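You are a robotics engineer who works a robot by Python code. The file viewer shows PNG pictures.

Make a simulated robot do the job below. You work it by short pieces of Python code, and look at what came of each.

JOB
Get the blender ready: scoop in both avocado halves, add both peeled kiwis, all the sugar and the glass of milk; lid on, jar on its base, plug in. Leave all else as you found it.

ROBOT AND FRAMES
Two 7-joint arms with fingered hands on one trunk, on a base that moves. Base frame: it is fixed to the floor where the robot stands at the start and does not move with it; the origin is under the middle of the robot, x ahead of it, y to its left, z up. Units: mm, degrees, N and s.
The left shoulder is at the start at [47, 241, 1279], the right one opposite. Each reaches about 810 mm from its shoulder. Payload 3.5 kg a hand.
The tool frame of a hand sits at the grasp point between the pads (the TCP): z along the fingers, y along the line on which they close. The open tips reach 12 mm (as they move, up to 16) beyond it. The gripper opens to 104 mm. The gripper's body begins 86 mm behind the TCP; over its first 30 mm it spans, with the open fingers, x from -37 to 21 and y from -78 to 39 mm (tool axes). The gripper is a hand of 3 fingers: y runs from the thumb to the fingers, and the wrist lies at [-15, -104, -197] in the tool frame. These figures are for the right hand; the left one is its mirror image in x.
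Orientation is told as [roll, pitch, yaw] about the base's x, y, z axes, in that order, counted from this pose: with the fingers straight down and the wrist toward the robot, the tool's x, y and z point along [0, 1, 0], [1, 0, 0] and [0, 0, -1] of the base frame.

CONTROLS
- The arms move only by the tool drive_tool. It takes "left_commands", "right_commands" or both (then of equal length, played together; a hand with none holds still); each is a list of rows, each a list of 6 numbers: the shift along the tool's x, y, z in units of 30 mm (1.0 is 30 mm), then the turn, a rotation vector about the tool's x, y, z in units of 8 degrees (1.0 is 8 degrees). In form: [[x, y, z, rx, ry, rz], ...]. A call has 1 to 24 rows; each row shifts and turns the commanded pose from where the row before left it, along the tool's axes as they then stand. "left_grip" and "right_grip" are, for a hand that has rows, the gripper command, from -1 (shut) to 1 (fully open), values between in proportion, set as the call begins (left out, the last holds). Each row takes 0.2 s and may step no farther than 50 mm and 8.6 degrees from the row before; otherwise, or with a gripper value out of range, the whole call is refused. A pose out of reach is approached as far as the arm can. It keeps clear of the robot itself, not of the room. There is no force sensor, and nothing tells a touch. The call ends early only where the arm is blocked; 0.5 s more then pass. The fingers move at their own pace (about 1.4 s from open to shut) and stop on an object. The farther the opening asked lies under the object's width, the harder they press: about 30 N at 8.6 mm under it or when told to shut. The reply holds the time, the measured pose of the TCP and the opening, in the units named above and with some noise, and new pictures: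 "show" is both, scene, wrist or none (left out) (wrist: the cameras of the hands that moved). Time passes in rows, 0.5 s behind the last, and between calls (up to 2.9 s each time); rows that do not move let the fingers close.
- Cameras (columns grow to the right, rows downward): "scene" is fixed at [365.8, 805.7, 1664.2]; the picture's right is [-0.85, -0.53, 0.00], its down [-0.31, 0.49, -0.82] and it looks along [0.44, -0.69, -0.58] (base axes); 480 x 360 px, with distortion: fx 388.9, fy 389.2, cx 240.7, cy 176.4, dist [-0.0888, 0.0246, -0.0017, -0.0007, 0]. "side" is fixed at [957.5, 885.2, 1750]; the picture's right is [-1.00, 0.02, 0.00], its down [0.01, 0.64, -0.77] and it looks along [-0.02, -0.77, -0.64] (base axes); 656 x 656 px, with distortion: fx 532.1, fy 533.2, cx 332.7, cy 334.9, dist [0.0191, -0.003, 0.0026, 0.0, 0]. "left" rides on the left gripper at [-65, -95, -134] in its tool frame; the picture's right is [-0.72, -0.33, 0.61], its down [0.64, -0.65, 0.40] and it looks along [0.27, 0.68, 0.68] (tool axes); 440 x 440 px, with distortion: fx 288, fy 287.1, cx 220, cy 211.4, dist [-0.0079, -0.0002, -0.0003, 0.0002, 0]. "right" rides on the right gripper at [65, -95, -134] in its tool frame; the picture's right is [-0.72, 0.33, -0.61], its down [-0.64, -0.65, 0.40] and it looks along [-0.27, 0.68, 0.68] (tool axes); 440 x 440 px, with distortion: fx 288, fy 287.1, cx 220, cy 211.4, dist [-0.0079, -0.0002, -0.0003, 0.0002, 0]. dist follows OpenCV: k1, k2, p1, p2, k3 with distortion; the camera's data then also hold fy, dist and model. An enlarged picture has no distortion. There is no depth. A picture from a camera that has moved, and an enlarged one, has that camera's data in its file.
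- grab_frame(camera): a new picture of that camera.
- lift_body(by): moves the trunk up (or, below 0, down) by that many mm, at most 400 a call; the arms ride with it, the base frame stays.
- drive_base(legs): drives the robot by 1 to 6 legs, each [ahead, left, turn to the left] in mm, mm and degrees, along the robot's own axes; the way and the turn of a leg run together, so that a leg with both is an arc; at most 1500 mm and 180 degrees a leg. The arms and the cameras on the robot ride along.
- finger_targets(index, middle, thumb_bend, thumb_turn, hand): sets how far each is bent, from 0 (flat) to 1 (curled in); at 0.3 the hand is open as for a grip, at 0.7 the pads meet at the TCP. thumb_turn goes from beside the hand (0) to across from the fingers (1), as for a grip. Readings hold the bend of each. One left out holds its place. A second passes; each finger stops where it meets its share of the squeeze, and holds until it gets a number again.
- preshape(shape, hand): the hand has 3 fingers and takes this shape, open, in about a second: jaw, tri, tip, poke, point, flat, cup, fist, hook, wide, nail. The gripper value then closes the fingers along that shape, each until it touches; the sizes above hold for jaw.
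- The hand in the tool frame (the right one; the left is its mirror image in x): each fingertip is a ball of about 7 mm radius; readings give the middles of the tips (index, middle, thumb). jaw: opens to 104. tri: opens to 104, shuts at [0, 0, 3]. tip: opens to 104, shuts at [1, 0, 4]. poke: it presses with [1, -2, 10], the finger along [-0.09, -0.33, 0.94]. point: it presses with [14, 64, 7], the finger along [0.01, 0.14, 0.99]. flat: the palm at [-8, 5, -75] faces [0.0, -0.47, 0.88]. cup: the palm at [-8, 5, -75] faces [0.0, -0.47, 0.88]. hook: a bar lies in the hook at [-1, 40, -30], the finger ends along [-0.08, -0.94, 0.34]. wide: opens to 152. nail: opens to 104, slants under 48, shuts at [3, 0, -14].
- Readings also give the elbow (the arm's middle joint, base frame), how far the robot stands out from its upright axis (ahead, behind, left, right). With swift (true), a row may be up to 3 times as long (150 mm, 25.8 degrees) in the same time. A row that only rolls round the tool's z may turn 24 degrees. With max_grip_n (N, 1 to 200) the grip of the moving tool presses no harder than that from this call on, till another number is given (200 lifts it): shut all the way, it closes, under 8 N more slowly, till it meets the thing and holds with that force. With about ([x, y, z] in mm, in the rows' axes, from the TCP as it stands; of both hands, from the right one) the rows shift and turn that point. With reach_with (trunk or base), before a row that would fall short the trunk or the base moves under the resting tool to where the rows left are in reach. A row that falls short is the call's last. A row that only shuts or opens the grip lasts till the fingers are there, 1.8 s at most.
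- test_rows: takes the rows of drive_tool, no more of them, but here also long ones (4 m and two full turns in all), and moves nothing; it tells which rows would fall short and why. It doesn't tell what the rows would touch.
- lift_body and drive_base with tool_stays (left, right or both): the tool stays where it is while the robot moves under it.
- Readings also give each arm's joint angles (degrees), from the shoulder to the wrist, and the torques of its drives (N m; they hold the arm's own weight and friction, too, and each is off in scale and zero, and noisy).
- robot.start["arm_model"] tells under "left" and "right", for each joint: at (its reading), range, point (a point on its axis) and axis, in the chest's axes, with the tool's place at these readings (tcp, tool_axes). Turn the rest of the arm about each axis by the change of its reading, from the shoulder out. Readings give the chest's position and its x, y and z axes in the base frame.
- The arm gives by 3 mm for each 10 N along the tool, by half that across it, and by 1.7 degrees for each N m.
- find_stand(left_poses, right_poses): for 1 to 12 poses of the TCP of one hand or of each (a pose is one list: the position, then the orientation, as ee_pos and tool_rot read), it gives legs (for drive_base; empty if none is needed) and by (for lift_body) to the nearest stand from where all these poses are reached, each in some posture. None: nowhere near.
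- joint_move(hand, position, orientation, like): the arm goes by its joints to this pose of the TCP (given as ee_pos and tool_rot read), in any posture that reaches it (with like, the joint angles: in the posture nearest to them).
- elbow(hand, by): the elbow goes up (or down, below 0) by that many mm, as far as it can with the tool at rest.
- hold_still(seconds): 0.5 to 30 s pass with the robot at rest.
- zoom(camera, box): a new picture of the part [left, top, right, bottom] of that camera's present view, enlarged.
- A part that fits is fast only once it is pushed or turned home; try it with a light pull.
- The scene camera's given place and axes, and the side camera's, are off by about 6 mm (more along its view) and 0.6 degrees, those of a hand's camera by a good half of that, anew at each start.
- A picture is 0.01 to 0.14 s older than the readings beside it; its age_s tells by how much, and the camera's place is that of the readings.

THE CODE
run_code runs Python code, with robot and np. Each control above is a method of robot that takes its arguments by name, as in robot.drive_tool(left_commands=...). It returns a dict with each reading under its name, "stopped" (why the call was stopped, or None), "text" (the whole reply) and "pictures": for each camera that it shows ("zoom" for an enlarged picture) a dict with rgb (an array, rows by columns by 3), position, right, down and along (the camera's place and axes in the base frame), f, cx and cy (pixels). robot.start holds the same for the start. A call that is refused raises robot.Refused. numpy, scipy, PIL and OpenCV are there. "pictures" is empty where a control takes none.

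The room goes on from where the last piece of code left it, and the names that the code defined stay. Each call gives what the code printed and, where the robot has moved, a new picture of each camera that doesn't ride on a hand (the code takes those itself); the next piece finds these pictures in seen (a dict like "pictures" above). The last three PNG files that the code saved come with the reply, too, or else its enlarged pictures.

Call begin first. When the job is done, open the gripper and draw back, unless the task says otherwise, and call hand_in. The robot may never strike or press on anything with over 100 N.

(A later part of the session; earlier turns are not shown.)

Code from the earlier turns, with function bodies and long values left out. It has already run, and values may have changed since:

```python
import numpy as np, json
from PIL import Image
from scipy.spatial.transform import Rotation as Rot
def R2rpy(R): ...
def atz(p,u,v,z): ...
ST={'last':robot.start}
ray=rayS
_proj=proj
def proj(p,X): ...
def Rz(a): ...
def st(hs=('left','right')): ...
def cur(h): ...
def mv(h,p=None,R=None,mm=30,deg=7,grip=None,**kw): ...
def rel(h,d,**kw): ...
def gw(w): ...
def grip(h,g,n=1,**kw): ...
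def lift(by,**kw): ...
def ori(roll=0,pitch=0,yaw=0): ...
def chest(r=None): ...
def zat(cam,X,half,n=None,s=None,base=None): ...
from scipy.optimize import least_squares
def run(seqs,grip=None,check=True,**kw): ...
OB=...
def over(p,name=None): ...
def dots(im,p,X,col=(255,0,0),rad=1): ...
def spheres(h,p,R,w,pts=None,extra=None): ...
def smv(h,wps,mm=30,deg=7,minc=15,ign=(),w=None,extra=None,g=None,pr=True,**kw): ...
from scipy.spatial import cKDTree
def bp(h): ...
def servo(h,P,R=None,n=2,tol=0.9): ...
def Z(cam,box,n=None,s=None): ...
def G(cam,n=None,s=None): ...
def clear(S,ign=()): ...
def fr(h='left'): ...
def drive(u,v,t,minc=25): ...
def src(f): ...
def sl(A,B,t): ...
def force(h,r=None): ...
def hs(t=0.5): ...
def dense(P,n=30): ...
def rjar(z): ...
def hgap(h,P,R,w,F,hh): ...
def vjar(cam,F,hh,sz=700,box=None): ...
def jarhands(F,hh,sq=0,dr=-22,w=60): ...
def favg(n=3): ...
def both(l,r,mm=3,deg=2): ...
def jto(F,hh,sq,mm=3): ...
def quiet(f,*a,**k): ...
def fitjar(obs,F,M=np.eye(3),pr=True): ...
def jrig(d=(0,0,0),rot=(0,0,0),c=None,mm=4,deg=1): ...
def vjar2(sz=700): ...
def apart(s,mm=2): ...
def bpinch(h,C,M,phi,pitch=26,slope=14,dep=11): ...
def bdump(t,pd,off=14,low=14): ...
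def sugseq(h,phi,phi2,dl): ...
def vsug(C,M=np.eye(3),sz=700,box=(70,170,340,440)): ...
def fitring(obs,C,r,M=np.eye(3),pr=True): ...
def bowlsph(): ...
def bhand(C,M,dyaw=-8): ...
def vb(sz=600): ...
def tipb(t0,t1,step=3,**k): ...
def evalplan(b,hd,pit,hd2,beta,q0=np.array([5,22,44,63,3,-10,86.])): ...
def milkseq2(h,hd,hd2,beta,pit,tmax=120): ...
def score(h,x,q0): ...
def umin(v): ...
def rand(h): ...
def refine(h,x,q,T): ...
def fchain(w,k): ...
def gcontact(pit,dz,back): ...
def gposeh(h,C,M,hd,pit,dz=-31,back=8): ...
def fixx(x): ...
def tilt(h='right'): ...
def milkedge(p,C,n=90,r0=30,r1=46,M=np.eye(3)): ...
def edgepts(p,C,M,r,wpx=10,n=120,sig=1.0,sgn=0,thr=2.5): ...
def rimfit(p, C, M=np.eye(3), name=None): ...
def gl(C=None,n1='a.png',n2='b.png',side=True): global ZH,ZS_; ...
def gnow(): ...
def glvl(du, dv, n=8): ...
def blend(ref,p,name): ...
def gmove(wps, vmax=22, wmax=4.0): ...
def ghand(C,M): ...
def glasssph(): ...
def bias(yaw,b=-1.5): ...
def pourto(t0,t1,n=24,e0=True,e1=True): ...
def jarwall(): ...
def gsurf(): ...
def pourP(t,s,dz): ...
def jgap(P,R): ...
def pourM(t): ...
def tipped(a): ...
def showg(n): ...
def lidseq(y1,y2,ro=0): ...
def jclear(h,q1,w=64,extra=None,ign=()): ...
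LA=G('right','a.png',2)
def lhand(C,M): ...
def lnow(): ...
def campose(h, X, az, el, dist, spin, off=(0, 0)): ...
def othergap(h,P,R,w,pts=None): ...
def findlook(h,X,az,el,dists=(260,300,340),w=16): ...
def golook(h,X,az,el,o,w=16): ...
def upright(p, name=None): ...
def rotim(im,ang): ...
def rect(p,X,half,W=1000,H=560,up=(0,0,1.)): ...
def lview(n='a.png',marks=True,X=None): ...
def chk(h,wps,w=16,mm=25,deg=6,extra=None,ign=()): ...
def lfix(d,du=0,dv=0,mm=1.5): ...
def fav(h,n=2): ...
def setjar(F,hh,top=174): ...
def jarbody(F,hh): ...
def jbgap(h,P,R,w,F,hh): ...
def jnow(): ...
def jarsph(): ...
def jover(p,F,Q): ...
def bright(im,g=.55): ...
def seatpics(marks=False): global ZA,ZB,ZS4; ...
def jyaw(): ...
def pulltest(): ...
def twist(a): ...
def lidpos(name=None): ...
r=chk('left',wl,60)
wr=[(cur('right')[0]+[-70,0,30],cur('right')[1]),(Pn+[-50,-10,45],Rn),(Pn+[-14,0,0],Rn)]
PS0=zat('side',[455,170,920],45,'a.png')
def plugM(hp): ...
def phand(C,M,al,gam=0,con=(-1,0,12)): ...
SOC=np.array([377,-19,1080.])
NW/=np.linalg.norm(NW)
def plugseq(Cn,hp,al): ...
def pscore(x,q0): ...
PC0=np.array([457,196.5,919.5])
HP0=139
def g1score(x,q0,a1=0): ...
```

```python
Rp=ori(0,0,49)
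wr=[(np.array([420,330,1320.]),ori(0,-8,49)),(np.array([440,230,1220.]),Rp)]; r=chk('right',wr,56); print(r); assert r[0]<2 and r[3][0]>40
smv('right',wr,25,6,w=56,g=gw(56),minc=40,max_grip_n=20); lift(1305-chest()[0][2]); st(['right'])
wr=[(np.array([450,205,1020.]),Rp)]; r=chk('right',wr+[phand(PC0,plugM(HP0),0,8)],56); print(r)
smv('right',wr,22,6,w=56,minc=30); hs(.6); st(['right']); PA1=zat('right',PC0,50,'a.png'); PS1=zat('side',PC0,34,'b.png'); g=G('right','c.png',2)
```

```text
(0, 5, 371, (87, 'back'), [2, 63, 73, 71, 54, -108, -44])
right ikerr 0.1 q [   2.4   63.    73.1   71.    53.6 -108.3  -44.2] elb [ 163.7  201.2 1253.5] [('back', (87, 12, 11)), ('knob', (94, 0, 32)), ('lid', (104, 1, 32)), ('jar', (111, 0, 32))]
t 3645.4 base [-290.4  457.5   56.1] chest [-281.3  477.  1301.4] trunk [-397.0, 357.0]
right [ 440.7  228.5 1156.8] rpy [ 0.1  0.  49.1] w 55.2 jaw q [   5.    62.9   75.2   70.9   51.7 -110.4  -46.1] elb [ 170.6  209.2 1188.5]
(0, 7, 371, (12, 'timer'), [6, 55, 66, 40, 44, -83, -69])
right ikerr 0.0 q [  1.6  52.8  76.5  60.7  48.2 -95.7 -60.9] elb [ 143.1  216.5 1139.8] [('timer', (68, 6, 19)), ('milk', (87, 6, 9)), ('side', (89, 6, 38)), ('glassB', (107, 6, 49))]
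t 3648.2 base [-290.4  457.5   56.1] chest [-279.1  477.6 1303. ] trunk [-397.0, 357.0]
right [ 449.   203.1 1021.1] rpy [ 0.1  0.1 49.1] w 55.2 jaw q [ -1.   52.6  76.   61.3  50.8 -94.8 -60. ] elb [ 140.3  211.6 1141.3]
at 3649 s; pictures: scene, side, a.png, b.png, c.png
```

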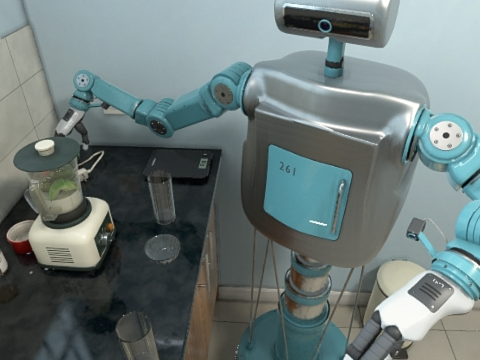

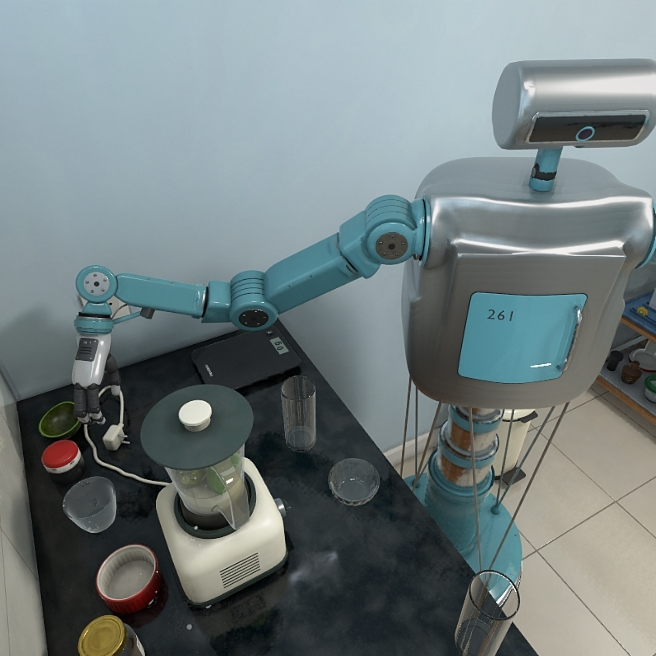

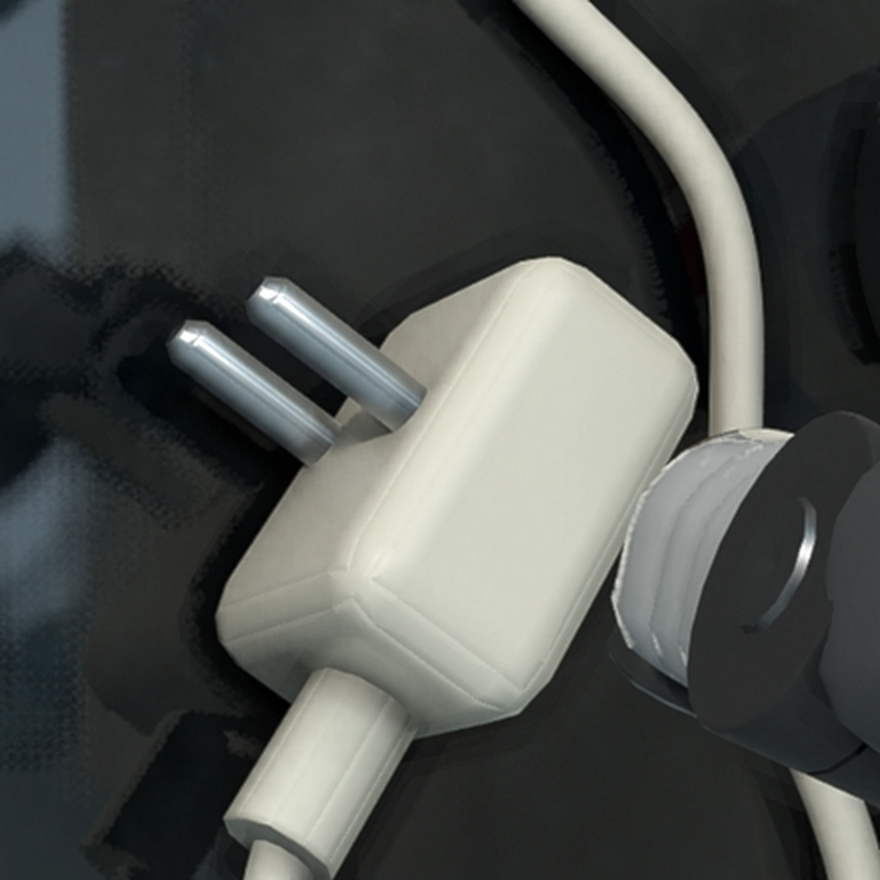

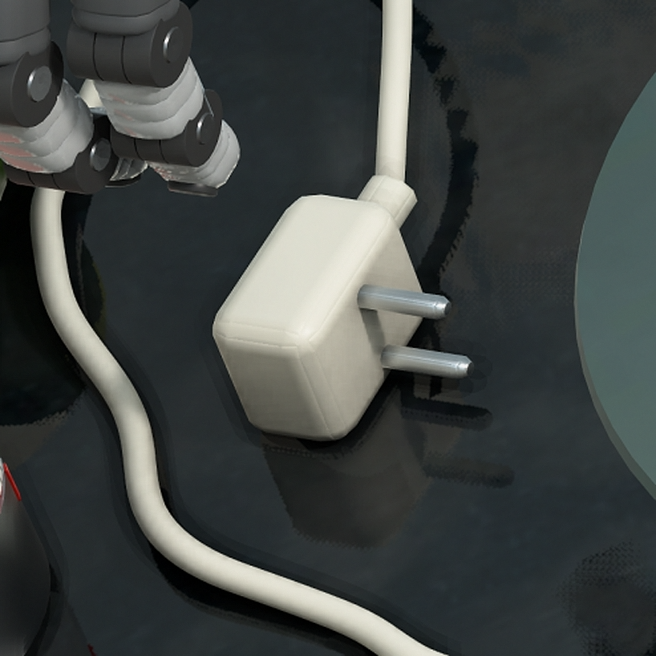

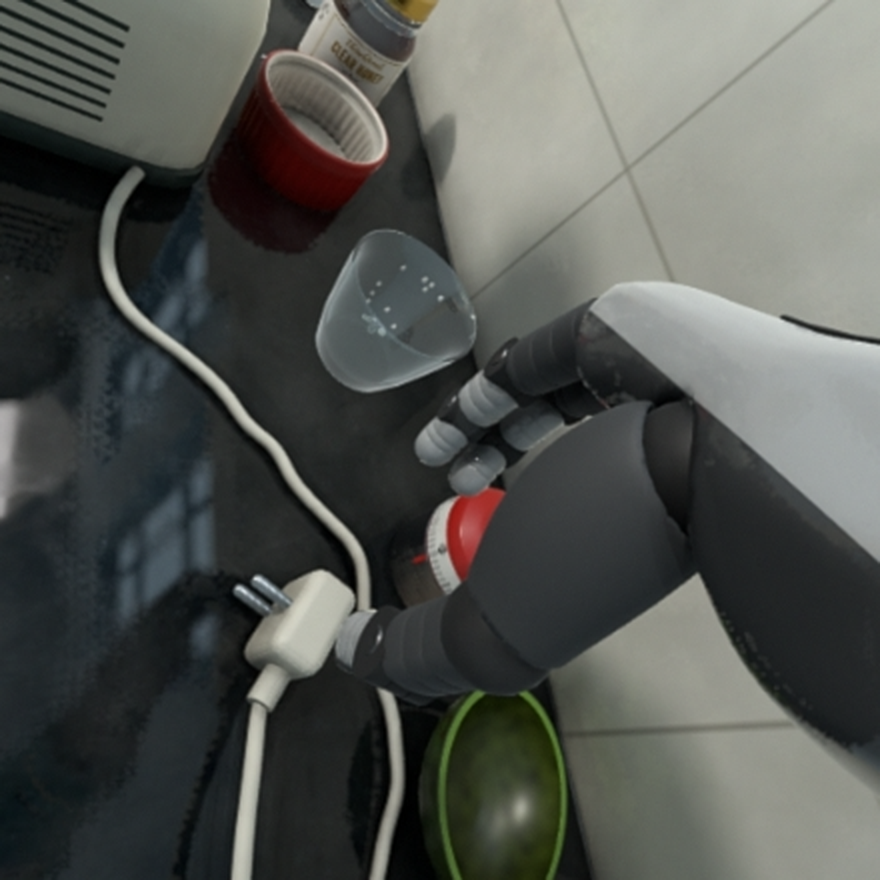

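```python
def sdbox(X,hs_,r): q=np.abs(X)-(hs_-r); return np.linalg.norm(np.maximum(q,0),axis=-1)+np.minimum(q.max(-1),0)-r
def raysd(p,uv,C,M,hs_,r):
    out=[]
    for u,v in uv:
        o,w=ray(p,u,v); t0=(C-o)@w; X=(o+np.outer(t0+np.linspace(-35,35,141),w)-C)@M; out.append(sdbox(X,hs_,r).min())
    return out
def rayd(p,uv,X):
    o,w=ray(p,*uv); d=X-o; d=d-w*(d@w); return [d@p['right'],d@p['down']]
def linesd(p,uv,A,ax_):
    o,w=ray(p,*uv); n=np.cross(w,ax_); n/=np.linalg.norm(n); return abs((A-o)@n)
sa=[(555,258),(585,267),(640,315),(685,352),(698,385),(690,420),(560,660),(548,690),(520,713),(460,727),(420,737),(290,700),(245,675),(220,640),(218,610),(232,578),(300,470),(345,400),(385,345),(415,313),(470,288),(520,265)]
ss=[(305,196),(355,199),(385,210),(400,230),(420,290),(420,325),(385,378),(355,425),(332,440),(275,436),(250,422),(235,380),(213,335),(218,315),(250,262),(288,208)]
def f(x):
    C=x[:3]; M=Rot.from_rotvec(np.radians([x[4],x[5],0])).as_matrix()@Rz(x[3]); h=x[6:9]; r=x[9]; pb,pl,sp,br=x[10:14]; ds=np.r_[x[14],0,x[15]]; out=raysd(PA1,sa,C,M,h,r)+raysd(PS1,ss,C+ds,M,h,r)
    for p,c,L in((PA1,C,((262,290),(410,410),(181,332),(325,448))),(PS1,C+ds,((450,307),(362,295),(472,367),(385,356)))):
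        for uv,X in zip(L,([h[0]+pl,pb,sp],[h[0],pb,sp],[h[0]+pl,pb,-sp],[h[0],pb,-sp])): out+=rayd(p,uv,c+M@X)
    out+=[linesd(PA1,uv,C,M[:,1])-br for uv in((320,672),(226,818),(415,725),(335,878))]
    return np.r_[out,x[14:]*.2,x[4:6]*.05,(sp-9.5)*3]
s=least_squares(f,np.r_[PC0,139,0,0,10.5,19,18.5,4,0,19,9.5,5,0,0],loss='soft_l1',f_scale=.5); print(s.x.round(1).tolist(),np.sqrt(np.mean(s.fun**2))); XP=s.x
```

```text
[459.4, 190.6, 917.6, 138.4, 0.2, 0.5, 11.9, 20.0, 18.2, 6.4, -0.4, 18.8, 9.5, 5.3, -2.0, -0.3] 0.37817487482076595
at 3649 s; pictures: none, as the robot has not moved
```

```python
PC0=np.array([459,190.6,917.6]); HP0=138.4; PH=np.array([11.9,20,18.2])
def phand(C,M,al,gam=12,con=(0,0,13.5)):
    a=np.radians(al); z=np.array([np.sin(a),0,-np.cos(a)]); y=np.array([0,-1.,0]); Rp=np.c_[np.cross(y,z),y,z]
    Rp=Rot.from_rotvec(np.radians([gam,0,0])).as_matrix()@Rp
    tip=np.array([con[0],20+7.3,con[2]]); P=tip-Rp@[0,-28,3]
    return np.array(C)+M@P,M@Rp
def plugover(p,C,M,im=None,col=(255,0,0)):
    im=over(p) if im is None else im; h=PH
    for s in (-9.5,9.5): dots(im,p,C+np.array([[h[0]+t,-.2,s] for t in np.linspace(0,18.8,6)])@M.T,col,2)
    g=np.linspace(-1,1,12); i=h-6.4; k=6.4*.707
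    for ax_ in range(3):
        o1,o2=[j for j in range(3) if j!=ax_]
        for s1 in(-1,1):
            for s2 in(-1,1):
                X=np.zeros((12,3)); X[:,ax_]=g*i[ax_]; X[:,o1]=s1*(i[o1]+k); X[:,o2]=s2*(i[o2]+k); dots(im,p,C+X@M.T,col,1)
    return im
g1=phand(PC0,plugM(HP0),0,12,(2.5,0,14.5)); print(g1[0],R2rpy(g1[1]),((np.array([[6,27,4],[-11,27,4],[0,-28,3]])@g1[1].T+g1[0]-PC0)@plugM(HP0)).round(1))
wr=[(g1[0]+[0,0,50],g1[1]),(g1[0]+[0,0,16],g1[1])]; print(chk('right',wr+[g1],54))
smv('right',wr,10,4,w=54,g=gw(54),minc=8); servo('right',wr[1][0],n=1); hs(.5); fr('right')
p=zat('right',PC0,70); Image.fromarray(plugover(p,PC0,plugM(HP0))).save('a.png'); p=zat('side',PC0+[0,0,15],34); im=plugover(p,PC0,plugM(HP0)); Image.fromarray(im).save('b.png')
```

```text
[457.6 192.8 929.2] [ 0.  12.  48.4] [[  8.5 -26.3   2.1]
 [ -8.5 -26.3   2.1]
 [  2.5  27.3  14.5]]
(0, 22, 371, (10, 'counter'), [5, 57, 60, 38, 46, -81, -66])
right ikerr 0.2 q [  3.8  57.3  61.5  41.9  46.  -84.1 -63.8] elb [ 161.3  222.1 1160.2] [('timer', (13, 8, 14)), ('counter', (26, 8, 19)), ('shell2', (63, 8, 32)), ('milk', (65, 8, 13))]
at [457.5 192.3 945.8] err [-0.1 -0.5  0.6]
55.6 [[6.0, 33.5, 3.8], [-11.4, 33.3, 4.2], [0.2, -34.7, 3.4]] [0.49, 0.49, 0.47, 1.0]
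at 3656 s; pictures: scene, side, a.png, b.png
```

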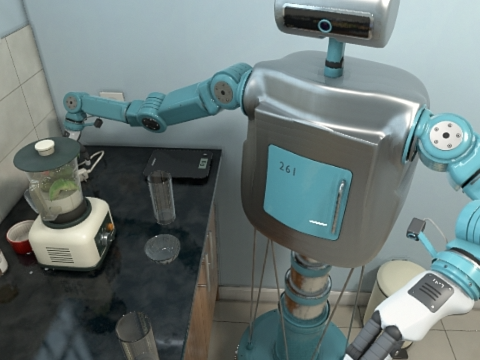

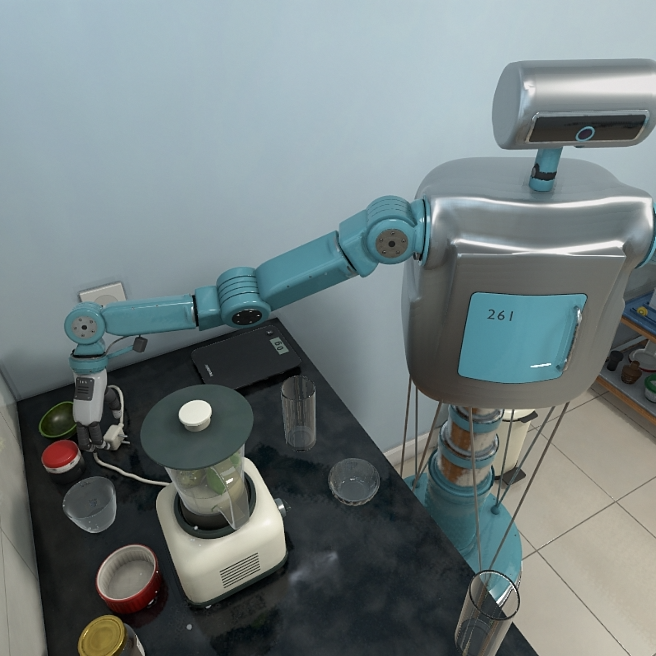

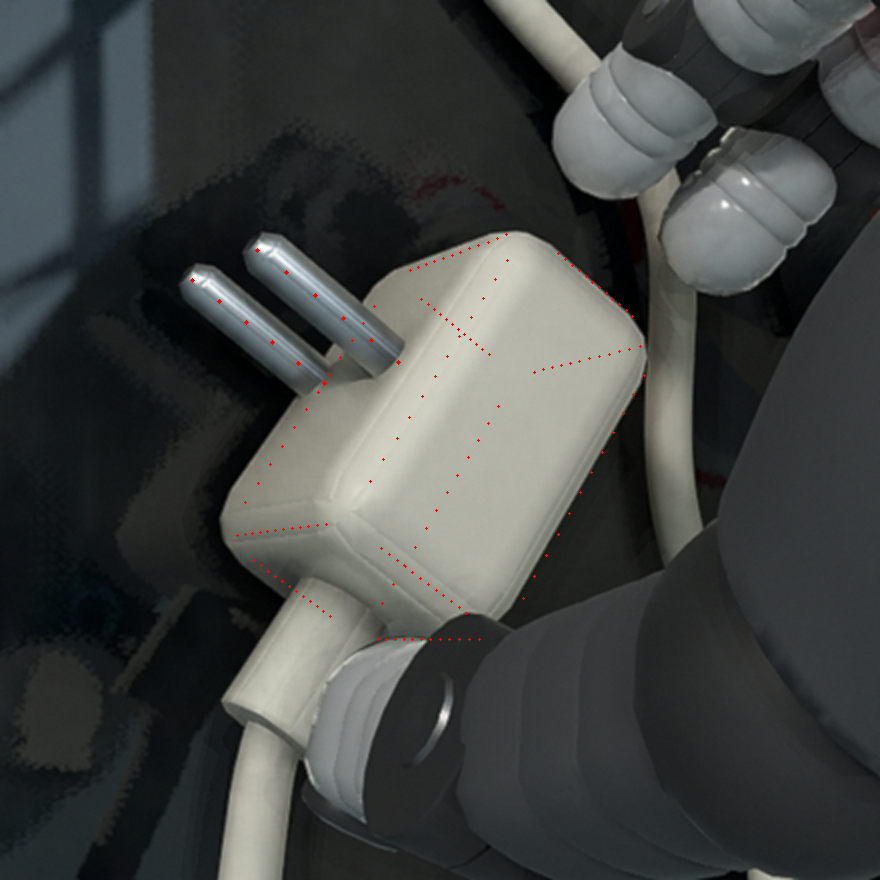

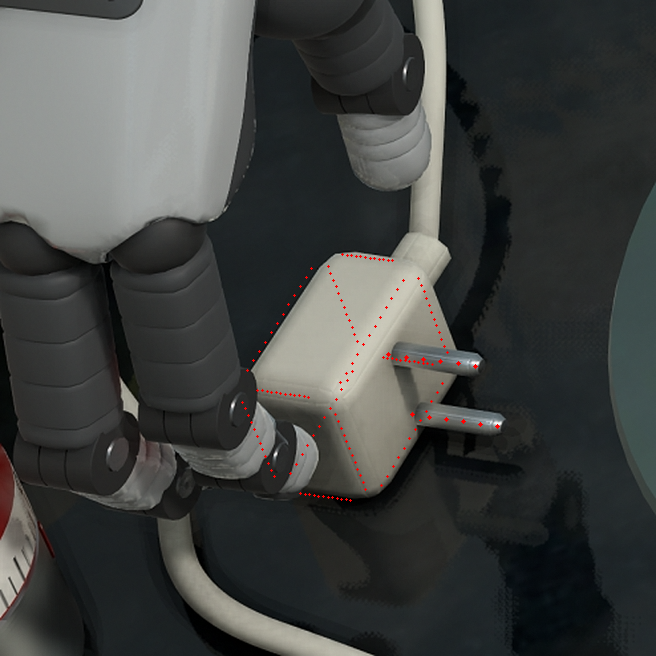

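```python
rel('right',[0,0,-16],mm=3); servo('right',g1[0],n=1); HBp=None
grip('right',-1,3,max_grip_n=3); fr('right'); grip('right',-1,2,max_grip_n=12); fr('right')
g0=G('right',s=1); u,v=_proj(g0,PC0); HBp=[float(u-70),float(v-70),float(u+70),float(v+70)]
p=Z('right',HBp); Image.fromarray(plugover(p,PC0,plugM(HP0))).save('a.png'); p1,Rq=bp('right'); PT=Rq.T@(PC0-p1); PR=Rq.T@plugM(HP0)
def pnow(): p,R=bp('right'); return p+R@PT,R@PR
rel('right',[0,0,8],mm=2); hs(.6); fr('right')
p=Z('right',HBp); Image.fromarray(plugover(p,*pnow())).save('b.png'); p=zat('side',PC0+[0,0,15],34); Image.fromarray(plugover(p,*pnow())).save('c.png')
```

```text
at [456.5 192.5 929.4] err [-1.1 -0.2  0.2]
35.0 [[6.0, 23.8, 3.5], [-11.2, 22.8, 4.1], [-0.1, -29.8, 2.7]] [0.57, 0.58, 0.55, 1.0]
33.6 [[6.1, 22.5, 3.9], [-11.2, 22.8, 4.1], [0.1, -27.9, 2.4]] [0.58, 0.58, 0.55, 1.0]
33.7 [[6.1, 22.5, 3.9], [-11.7, 22.2, 3.6], [0.1, -27.9, 2.4]] [0.58, 0.58, 0.55, 1.0]
at 3666 s; pictures: scene, side, a.png, b.png, c.png
```

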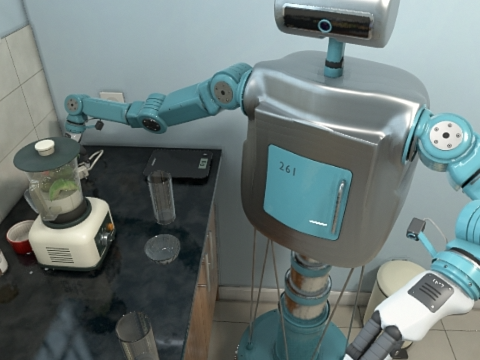

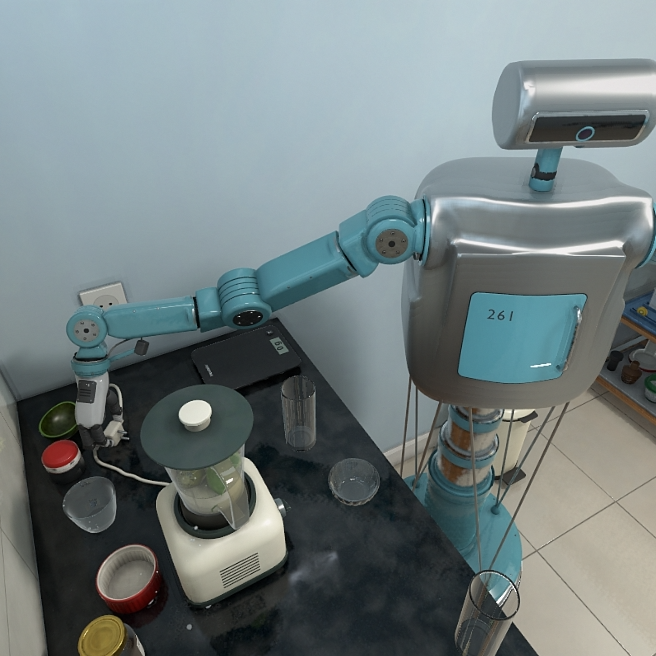

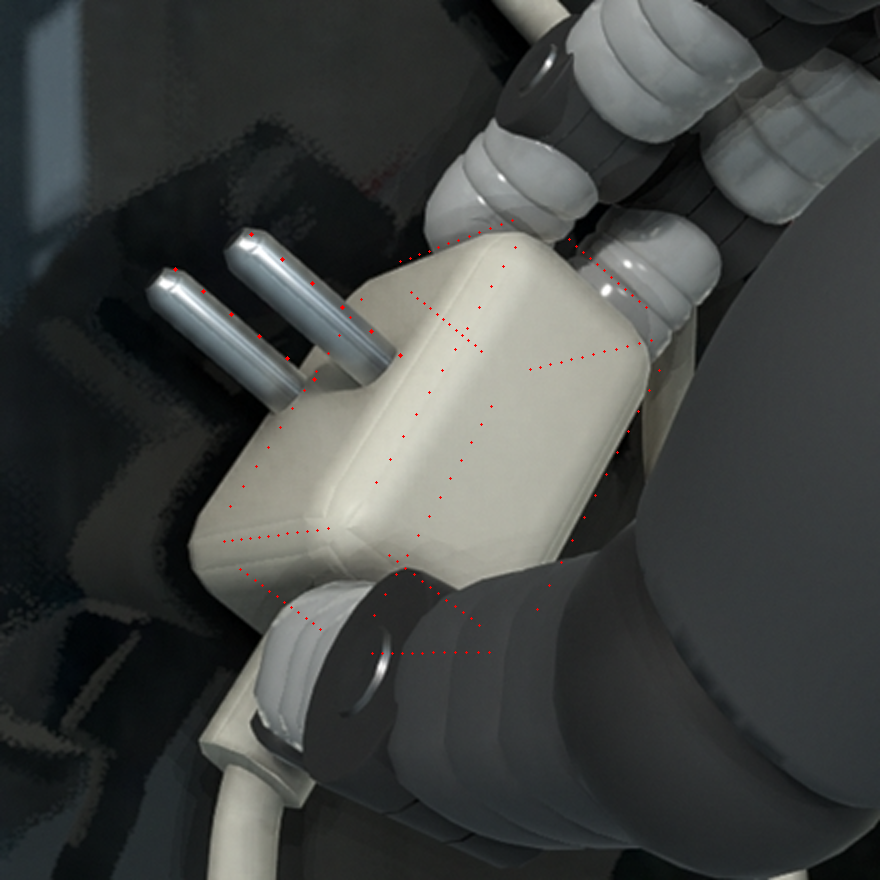

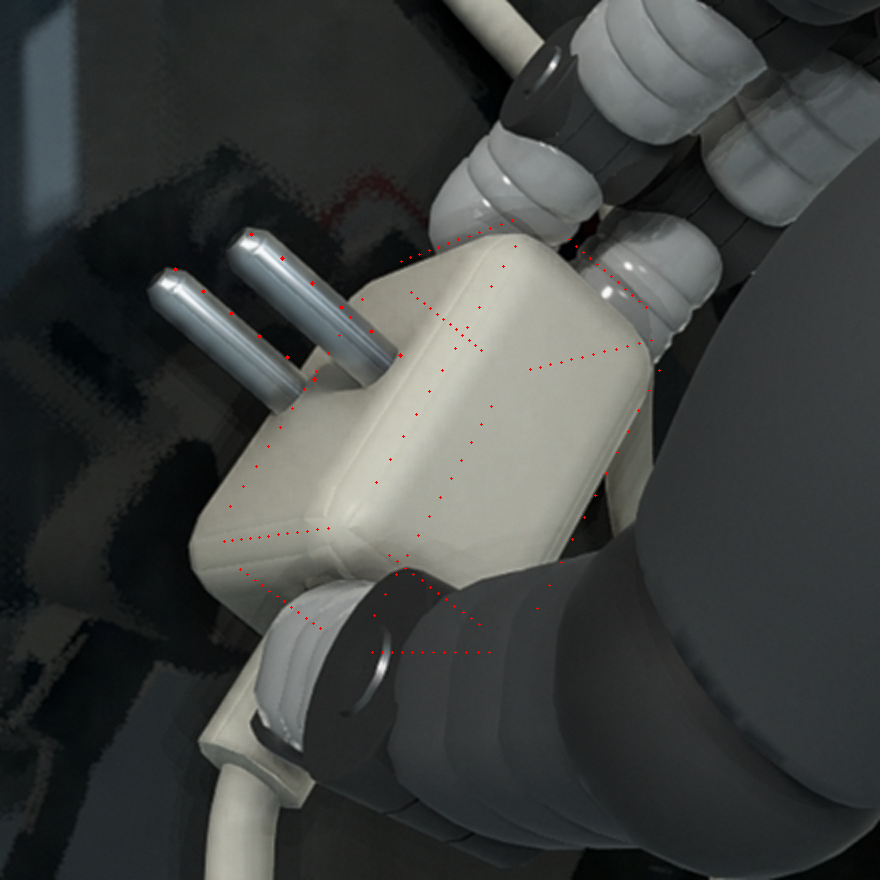

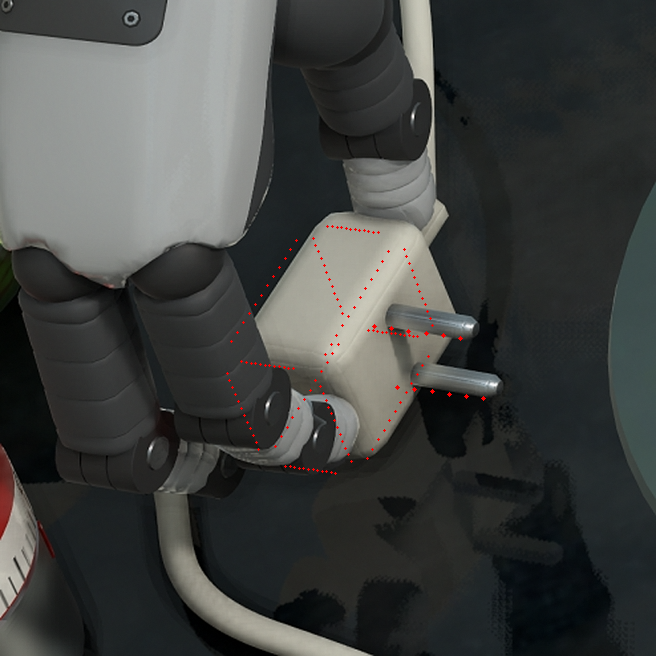

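```python
CS=Z('side',[70,375,190,495],'a.png'); Image.fromarray(over(LA)).save('b.png'); Image.fromarray(over(PS0)).save('c.png')
```

```text
at 3669 s; pictures: a.png, b.png, c.png
```

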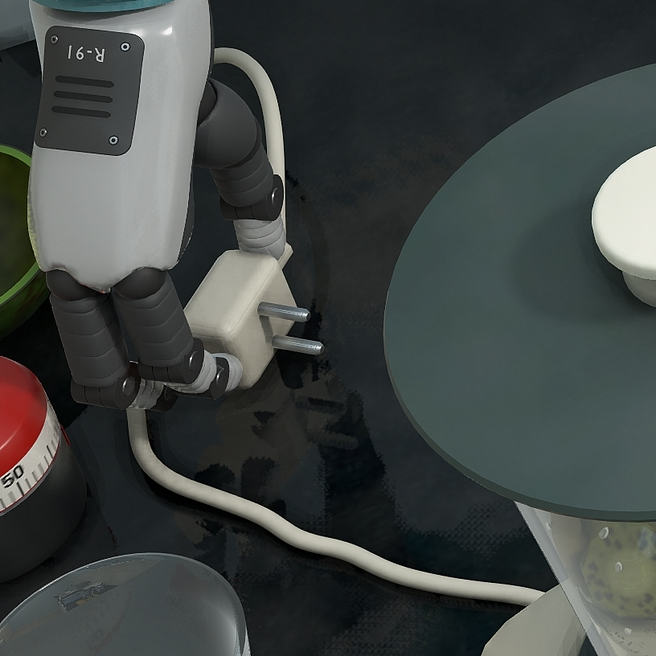

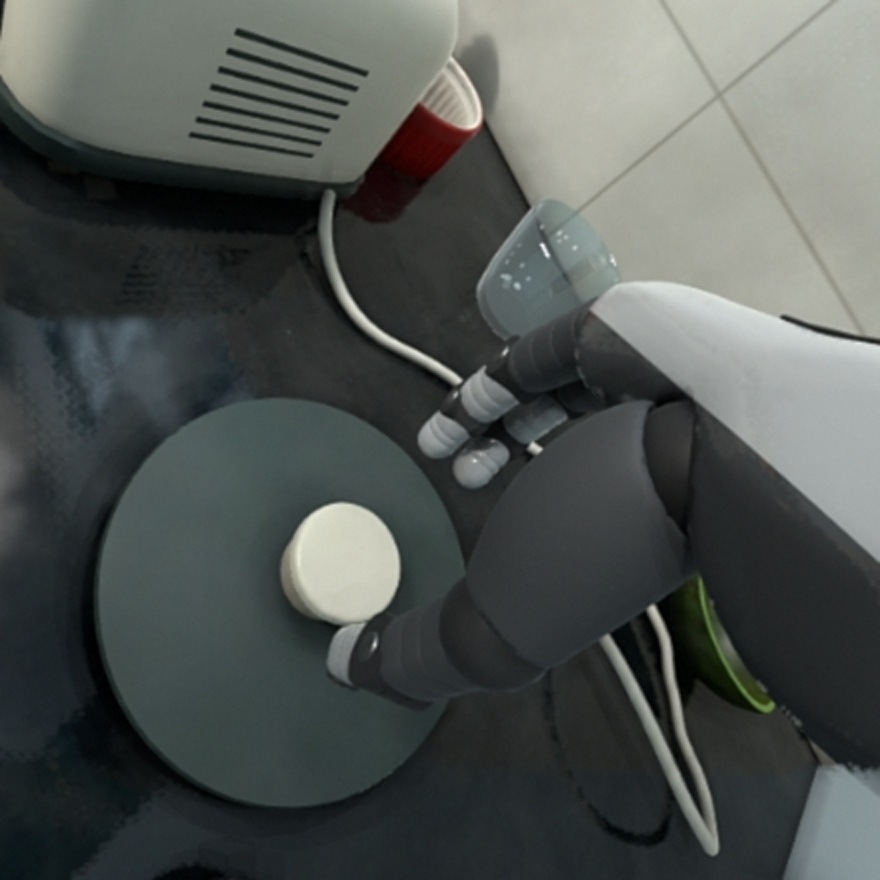

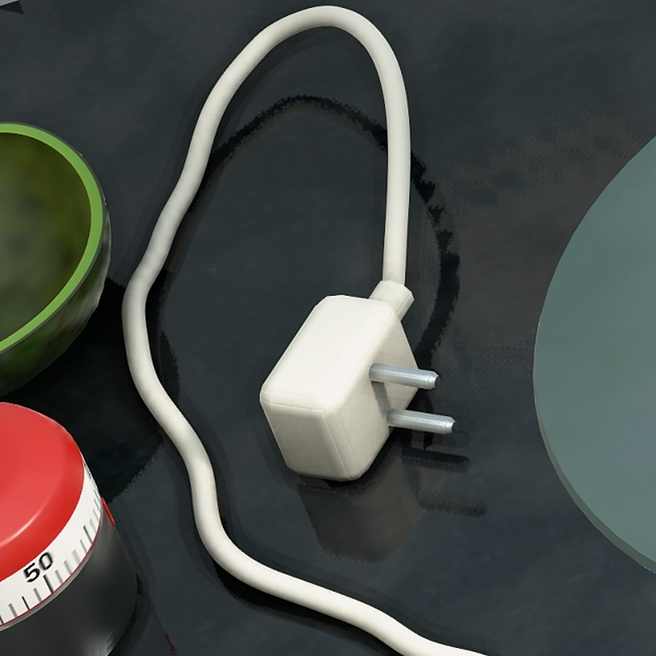

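```python
def match(pa,uv,pb,curve,zr=(901,1000)):
    o,w=ray(pa,*uv); zs=np.arange(zr[0],zr[1],.5); X=o+np.outer((zs-o[2])/w[2],w); d=cKDTree(dense(curve,30)).query(proj(pb,X))[0]; return X[d.argmin()],d.min()
tr=[]
for uv in ((329,192),(326,235),(338,285),(375,335),(420,360),(460,381)):
    X,d=match(LA,uv,CS,[(545,598),(500,592),(440,585),(390,572),(340,548),(295,540),(255,515),(200,492),(160,472),(140,445)],(901,925)); tr.append(X if d<4 else atz(LA,*uv,912 if uv[1]<250 else 903)); print(tr[-1].round(),round(d))
for uv in ((440,645),(380,617),(300,595),(235,560),(208,520),(198,460),(160,400),(135,330),(150,260),(180,205)): tr.append(atz(PS0,*uv,903))
for uv in ((210,115),(255,50),(320,15)):
    X,d=match(PS0,uv,LA,[(652,607),(668,655),(672,710),(690,765),(710,815),(713,850)]); tr.append(X); print(X.round(),round(d))
for uv in ((370,35),(397,110),(398,200)):
    X,d=match(PS0,uv,LA,[(713,850),(690,810),(655,740),(628,675),(605,637),(580,590)]); tr.append(X); print(X.round(),round(d))
tr.append(PC0+plugM(HP0)[:,1]*37); tr=np.array(tr); print(tr.round().tolist()); LCORD=np.linalg.norm(np.diff(tr,axis=0),axis=1).sum(); print('length',LCORD)
for sg in (1,-1): print(sg,np.linalg.norm(SOC+NW*12+[0,0,37*sg]-tr[0]))
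```

```text
[411. 425. 912.] 130
[394. 398. 912.] 92
[395. 374. 903.] 61
[402. 343. 904.] 1
[424. 325. 904.] 1
[443. 306. 906.] 1
[462.  55. 907.] 0
[444.  44. 915.] 0
[425.  53. 926.] 0
[415.  75. 932.] 0
[416. 110. 932.] 1
[426. 141. 928.] 0
[[411.0, 425.0, 912.0], [394.0, 398.0, 912.0], [395.0, 374.0, 903.0], [402.0, 343.0, 904.0], [424.0, 325.0, 904.0], [443.0, 306.0, 906.0], [459.0, 277.0, 903.0], [470.0, 260.0, 903.0], [485.0, 242.0, 903.0], [497.0, 221.0, 903.0], [500.0, 203.0, 903.0], [497.0, 181.0, 903.0], [501.0, 154.0, 903.0], [501.0, 124.0, 903.0], [491.0, 100.0, 903.0], [479.0, 83.0, 903.0], [462.0, 55.0, 907.0], [444.0, 44.0, 915.0], [425.0, 53.0, 926.0], [415.0, 75.0, 932.0], [416.0, 110.0, 932.0], [426.0, 141.0, 928.0], [434.0, 163.0, 918.0]]
length 588.7144059449889
1 479.5968783646822
-1 452.93395295246717
at 3669 s; pictures: none, as the robot has not moved
```

```python
P,R=cur('right'); Cc=PC0+[0,0,8]; CN=np.array([408,222,917.6]); HPN=57
def rig(s,z): Q=Rz((HPN-HP0)*s); return PC0*(1-s)+CN*s+[0,0,z]+Q@(P-Cc),Q@R
wr=[rig(0,14),rig(.25,14),rig(.5,14),rig(.75,14),rig(1,12)]; r=chk('right',wr,36); print(r); assert r[0]<2
smv('right',wr,6,3,w=36,minc=10); hs(.6); st(['right']); fr('right')
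p=Z('right',HBp); Image.fromarray(plugover(p,*pnow())).save('a.png'); CS=Z('side',[50,360,200,510],'b.png')
```

```text
(0, 21, 371, (14, 'timer'), [5, 31, 64, 88, 2, -94, 24])
right ikerr 0.3 q [  5.5  31.1  64.3  87.6   1.4 -93.7  24. ] elb [  90.6  277.6 1057.2] [('timer', (14, 0, 13)), ('counter', (24, 28, 19)), ('glassB', (32, 28, 49)), ('shell2', (59, 20, 13))]
t 3679.1 base [-290.4  457.5   56.1] chest [-279.   477.6 1303. ] trunk [-397.0, 357.0]
right [409.3 223.4 940. ] rpy [ -0.3  12.  -33. ] w 33.6 jaw q [  5.5  31.1  64.1  87.6   1.3 -93.6  23.9] elb [  90.4  276.1 1058.9]
33.6 [[6.1, 22.5, 3.9], [-11.7, 22.2, 3.6], [0.1, -27.9, 2.4]] [0.58, 0.58, 0.55, 1.0]
at 3680 s; pictures: scene, side, a.png, b.png
```

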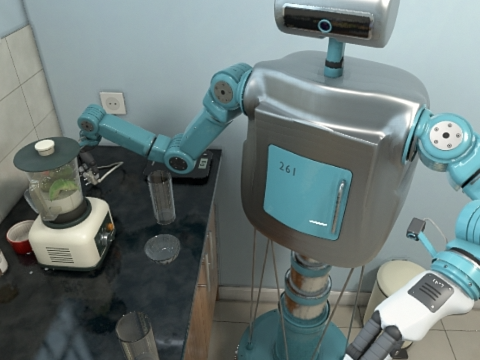

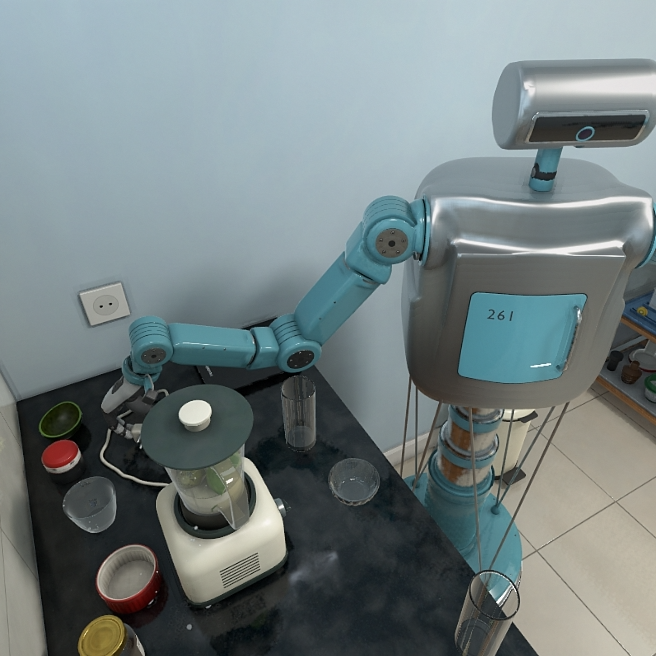

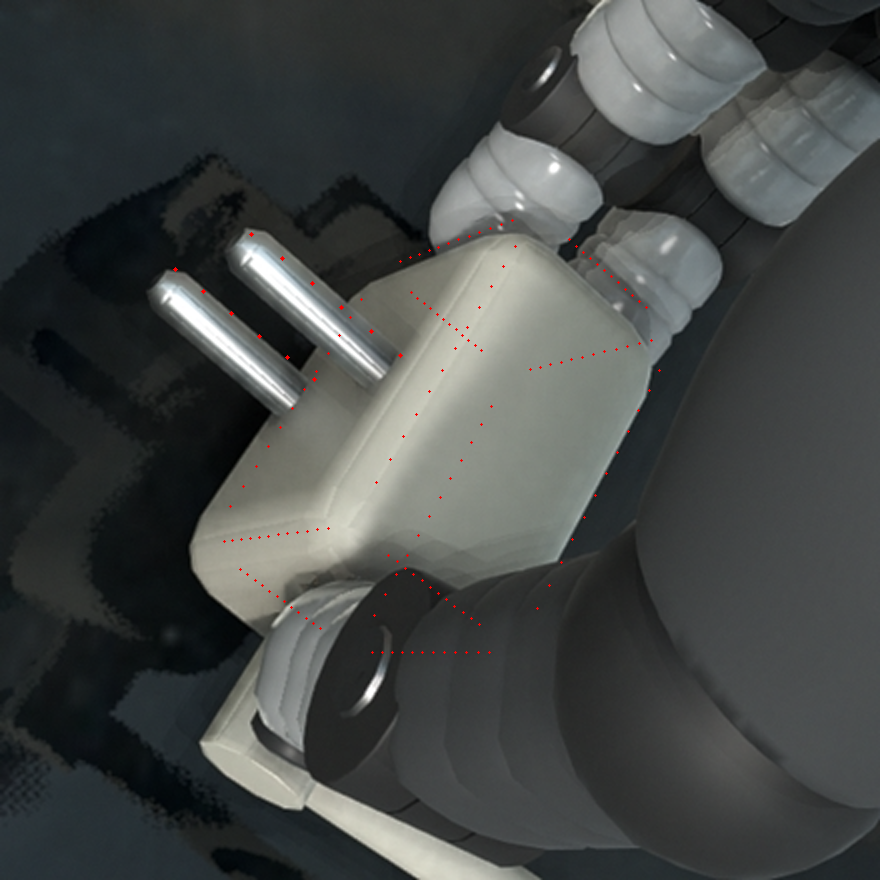

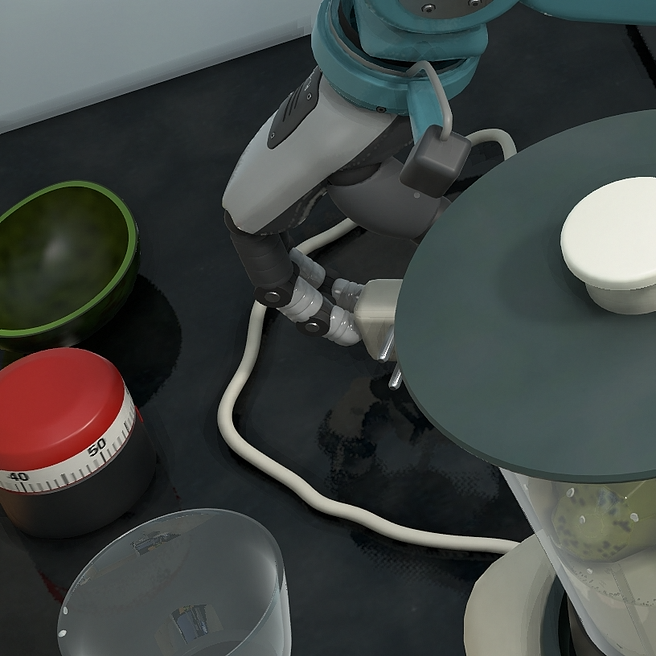

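```python
st()
print(ST['last'].keys())
print(pnow())
p=G('side','a',1); q=G('right','b',2); s=G('scene','c',2)
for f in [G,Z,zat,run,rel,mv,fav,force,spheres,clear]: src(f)
print(OB)
```

```text
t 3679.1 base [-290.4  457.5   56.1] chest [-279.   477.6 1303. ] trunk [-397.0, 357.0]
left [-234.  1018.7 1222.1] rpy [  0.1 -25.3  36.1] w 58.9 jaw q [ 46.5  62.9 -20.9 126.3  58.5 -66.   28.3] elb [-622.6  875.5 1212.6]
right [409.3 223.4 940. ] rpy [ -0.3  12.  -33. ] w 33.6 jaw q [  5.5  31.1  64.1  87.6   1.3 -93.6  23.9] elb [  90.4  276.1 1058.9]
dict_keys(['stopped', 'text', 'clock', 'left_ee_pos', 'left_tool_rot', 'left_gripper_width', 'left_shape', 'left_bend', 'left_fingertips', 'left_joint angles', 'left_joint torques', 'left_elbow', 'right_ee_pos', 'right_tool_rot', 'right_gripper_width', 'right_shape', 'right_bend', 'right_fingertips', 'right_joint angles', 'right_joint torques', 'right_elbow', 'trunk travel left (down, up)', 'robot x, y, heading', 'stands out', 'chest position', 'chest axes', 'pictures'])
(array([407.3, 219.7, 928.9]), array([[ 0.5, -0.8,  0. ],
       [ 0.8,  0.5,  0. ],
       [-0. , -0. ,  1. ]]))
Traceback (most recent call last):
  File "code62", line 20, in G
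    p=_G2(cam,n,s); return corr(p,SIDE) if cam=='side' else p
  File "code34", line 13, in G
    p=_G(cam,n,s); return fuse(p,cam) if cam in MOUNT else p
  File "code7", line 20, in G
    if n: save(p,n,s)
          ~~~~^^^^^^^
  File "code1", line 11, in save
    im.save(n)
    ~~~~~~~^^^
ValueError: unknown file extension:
at 3683 s; pictures: none, as the robot has not moved
```

```python
p=G('side','a.png',1); q=G('right','b.png',2); s=G('scene','c.png',2)
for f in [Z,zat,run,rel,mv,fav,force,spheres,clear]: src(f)
print(OB)
```

```text
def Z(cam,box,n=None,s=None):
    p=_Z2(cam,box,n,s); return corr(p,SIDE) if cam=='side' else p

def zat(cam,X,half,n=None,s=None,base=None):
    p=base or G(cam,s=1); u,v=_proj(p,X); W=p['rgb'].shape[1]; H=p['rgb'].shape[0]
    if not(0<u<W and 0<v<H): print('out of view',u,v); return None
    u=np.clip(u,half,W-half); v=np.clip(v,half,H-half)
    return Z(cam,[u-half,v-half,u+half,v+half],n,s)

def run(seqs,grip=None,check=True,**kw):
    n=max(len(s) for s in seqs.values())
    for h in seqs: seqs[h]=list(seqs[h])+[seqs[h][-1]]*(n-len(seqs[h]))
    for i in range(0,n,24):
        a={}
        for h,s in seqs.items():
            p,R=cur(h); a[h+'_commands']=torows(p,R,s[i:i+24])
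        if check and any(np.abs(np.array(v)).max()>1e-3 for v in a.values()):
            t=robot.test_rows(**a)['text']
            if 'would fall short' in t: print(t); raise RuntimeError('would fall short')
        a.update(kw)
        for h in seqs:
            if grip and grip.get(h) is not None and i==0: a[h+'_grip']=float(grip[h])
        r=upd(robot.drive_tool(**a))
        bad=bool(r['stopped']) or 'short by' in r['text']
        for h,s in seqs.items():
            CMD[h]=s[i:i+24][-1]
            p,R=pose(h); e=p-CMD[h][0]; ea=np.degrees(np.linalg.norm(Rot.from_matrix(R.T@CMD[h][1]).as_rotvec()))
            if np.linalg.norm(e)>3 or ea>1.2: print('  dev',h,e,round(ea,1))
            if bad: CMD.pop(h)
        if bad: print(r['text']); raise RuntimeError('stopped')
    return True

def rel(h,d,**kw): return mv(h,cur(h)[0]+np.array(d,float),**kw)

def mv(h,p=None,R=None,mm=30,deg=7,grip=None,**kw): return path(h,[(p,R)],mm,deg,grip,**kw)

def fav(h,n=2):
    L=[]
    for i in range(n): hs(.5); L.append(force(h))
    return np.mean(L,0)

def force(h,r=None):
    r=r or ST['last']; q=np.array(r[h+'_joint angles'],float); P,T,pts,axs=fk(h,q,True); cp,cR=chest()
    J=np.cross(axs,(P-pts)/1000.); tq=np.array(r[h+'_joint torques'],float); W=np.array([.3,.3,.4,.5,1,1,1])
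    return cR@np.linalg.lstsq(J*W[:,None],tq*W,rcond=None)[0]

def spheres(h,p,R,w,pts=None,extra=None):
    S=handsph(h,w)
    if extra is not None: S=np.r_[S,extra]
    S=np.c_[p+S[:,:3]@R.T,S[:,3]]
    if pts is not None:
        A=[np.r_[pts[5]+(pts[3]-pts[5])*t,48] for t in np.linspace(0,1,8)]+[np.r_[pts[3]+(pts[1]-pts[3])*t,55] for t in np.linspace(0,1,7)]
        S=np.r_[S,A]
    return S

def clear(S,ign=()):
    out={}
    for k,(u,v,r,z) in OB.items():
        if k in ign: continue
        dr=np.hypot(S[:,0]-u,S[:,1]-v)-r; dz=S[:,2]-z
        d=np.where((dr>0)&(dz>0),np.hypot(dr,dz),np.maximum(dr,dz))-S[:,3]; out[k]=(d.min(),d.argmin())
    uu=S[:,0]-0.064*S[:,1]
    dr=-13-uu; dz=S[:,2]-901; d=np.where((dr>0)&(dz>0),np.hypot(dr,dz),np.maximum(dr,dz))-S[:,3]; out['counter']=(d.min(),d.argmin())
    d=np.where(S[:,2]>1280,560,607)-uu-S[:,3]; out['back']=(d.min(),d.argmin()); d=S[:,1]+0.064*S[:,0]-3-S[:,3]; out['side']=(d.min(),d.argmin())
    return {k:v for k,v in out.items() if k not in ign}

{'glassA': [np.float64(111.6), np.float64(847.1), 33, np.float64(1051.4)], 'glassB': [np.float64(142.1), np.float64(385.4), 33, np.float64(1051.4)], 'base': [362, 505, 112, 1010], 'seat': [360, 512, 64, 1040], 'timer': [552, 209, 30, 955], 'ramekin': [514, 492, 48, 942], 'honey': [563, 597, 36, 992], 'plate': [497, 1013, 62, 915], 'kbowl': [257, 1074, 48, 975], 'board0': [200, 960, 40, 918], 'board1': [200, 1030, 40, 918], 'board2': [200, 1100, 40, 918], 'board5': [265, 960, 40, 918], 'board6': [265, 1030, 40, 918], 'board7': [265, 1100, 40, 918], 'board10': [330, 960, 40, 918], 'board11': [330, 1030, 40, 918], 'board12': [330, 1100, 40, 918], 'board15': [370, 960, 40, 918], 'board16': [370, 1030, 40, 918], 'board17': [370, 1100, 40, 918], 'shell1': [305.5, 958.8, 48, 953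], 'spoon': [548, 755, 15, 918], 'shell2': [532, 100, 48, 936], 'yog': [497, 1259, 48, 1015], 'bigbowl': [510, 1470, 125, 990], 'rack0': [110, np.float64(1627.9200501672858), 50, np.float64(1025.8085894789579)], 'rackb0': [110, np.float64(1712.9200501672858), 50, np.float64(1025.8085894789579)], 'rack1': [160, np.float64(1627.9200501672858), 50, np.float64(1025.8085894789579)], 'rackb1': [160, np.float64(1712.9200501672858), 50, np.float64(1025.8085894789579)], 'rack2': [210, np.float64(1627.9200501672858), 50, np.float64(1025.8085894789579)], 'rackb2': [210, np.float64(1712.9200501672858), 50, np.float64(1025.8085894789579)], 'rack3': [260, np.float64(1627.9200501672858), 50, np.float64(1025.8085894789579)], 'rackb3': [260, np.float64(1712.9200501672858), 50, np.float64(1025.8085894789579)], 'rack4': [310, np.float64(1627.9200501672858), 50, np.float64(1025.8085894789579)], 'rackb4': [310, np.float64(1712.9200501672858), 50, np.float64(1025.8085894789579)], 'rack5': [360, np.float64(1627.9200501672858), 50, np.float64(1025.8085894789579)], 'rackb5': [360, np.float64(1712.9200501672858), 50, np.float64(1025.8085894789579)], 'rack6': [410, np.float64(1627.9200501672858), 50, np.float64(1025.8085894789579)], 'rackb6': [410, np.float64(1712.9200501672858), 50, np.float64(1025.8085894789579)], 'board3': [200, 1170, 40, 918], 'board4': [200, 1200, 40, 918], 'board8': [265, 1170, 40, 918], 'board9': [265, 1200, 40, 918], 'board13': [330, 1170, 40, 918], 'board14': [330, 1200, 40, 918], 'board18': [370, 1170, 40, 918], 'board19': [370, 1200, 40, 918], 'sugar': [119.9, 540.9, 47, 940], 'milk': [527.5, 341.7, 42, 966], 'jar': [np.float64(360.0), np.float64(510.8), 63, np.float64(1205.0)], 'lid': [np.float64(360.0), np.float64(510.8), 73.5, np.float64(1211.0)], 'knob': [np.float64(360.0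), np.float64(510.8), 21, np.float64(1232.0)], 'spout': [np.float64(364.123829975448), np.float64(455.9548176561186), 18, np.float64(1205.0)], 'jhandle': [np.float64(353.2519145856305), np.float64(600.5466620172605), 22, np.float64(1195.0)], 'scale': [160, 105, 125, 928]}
at 3686 s; pictures: a.png, b.png, c.png
```

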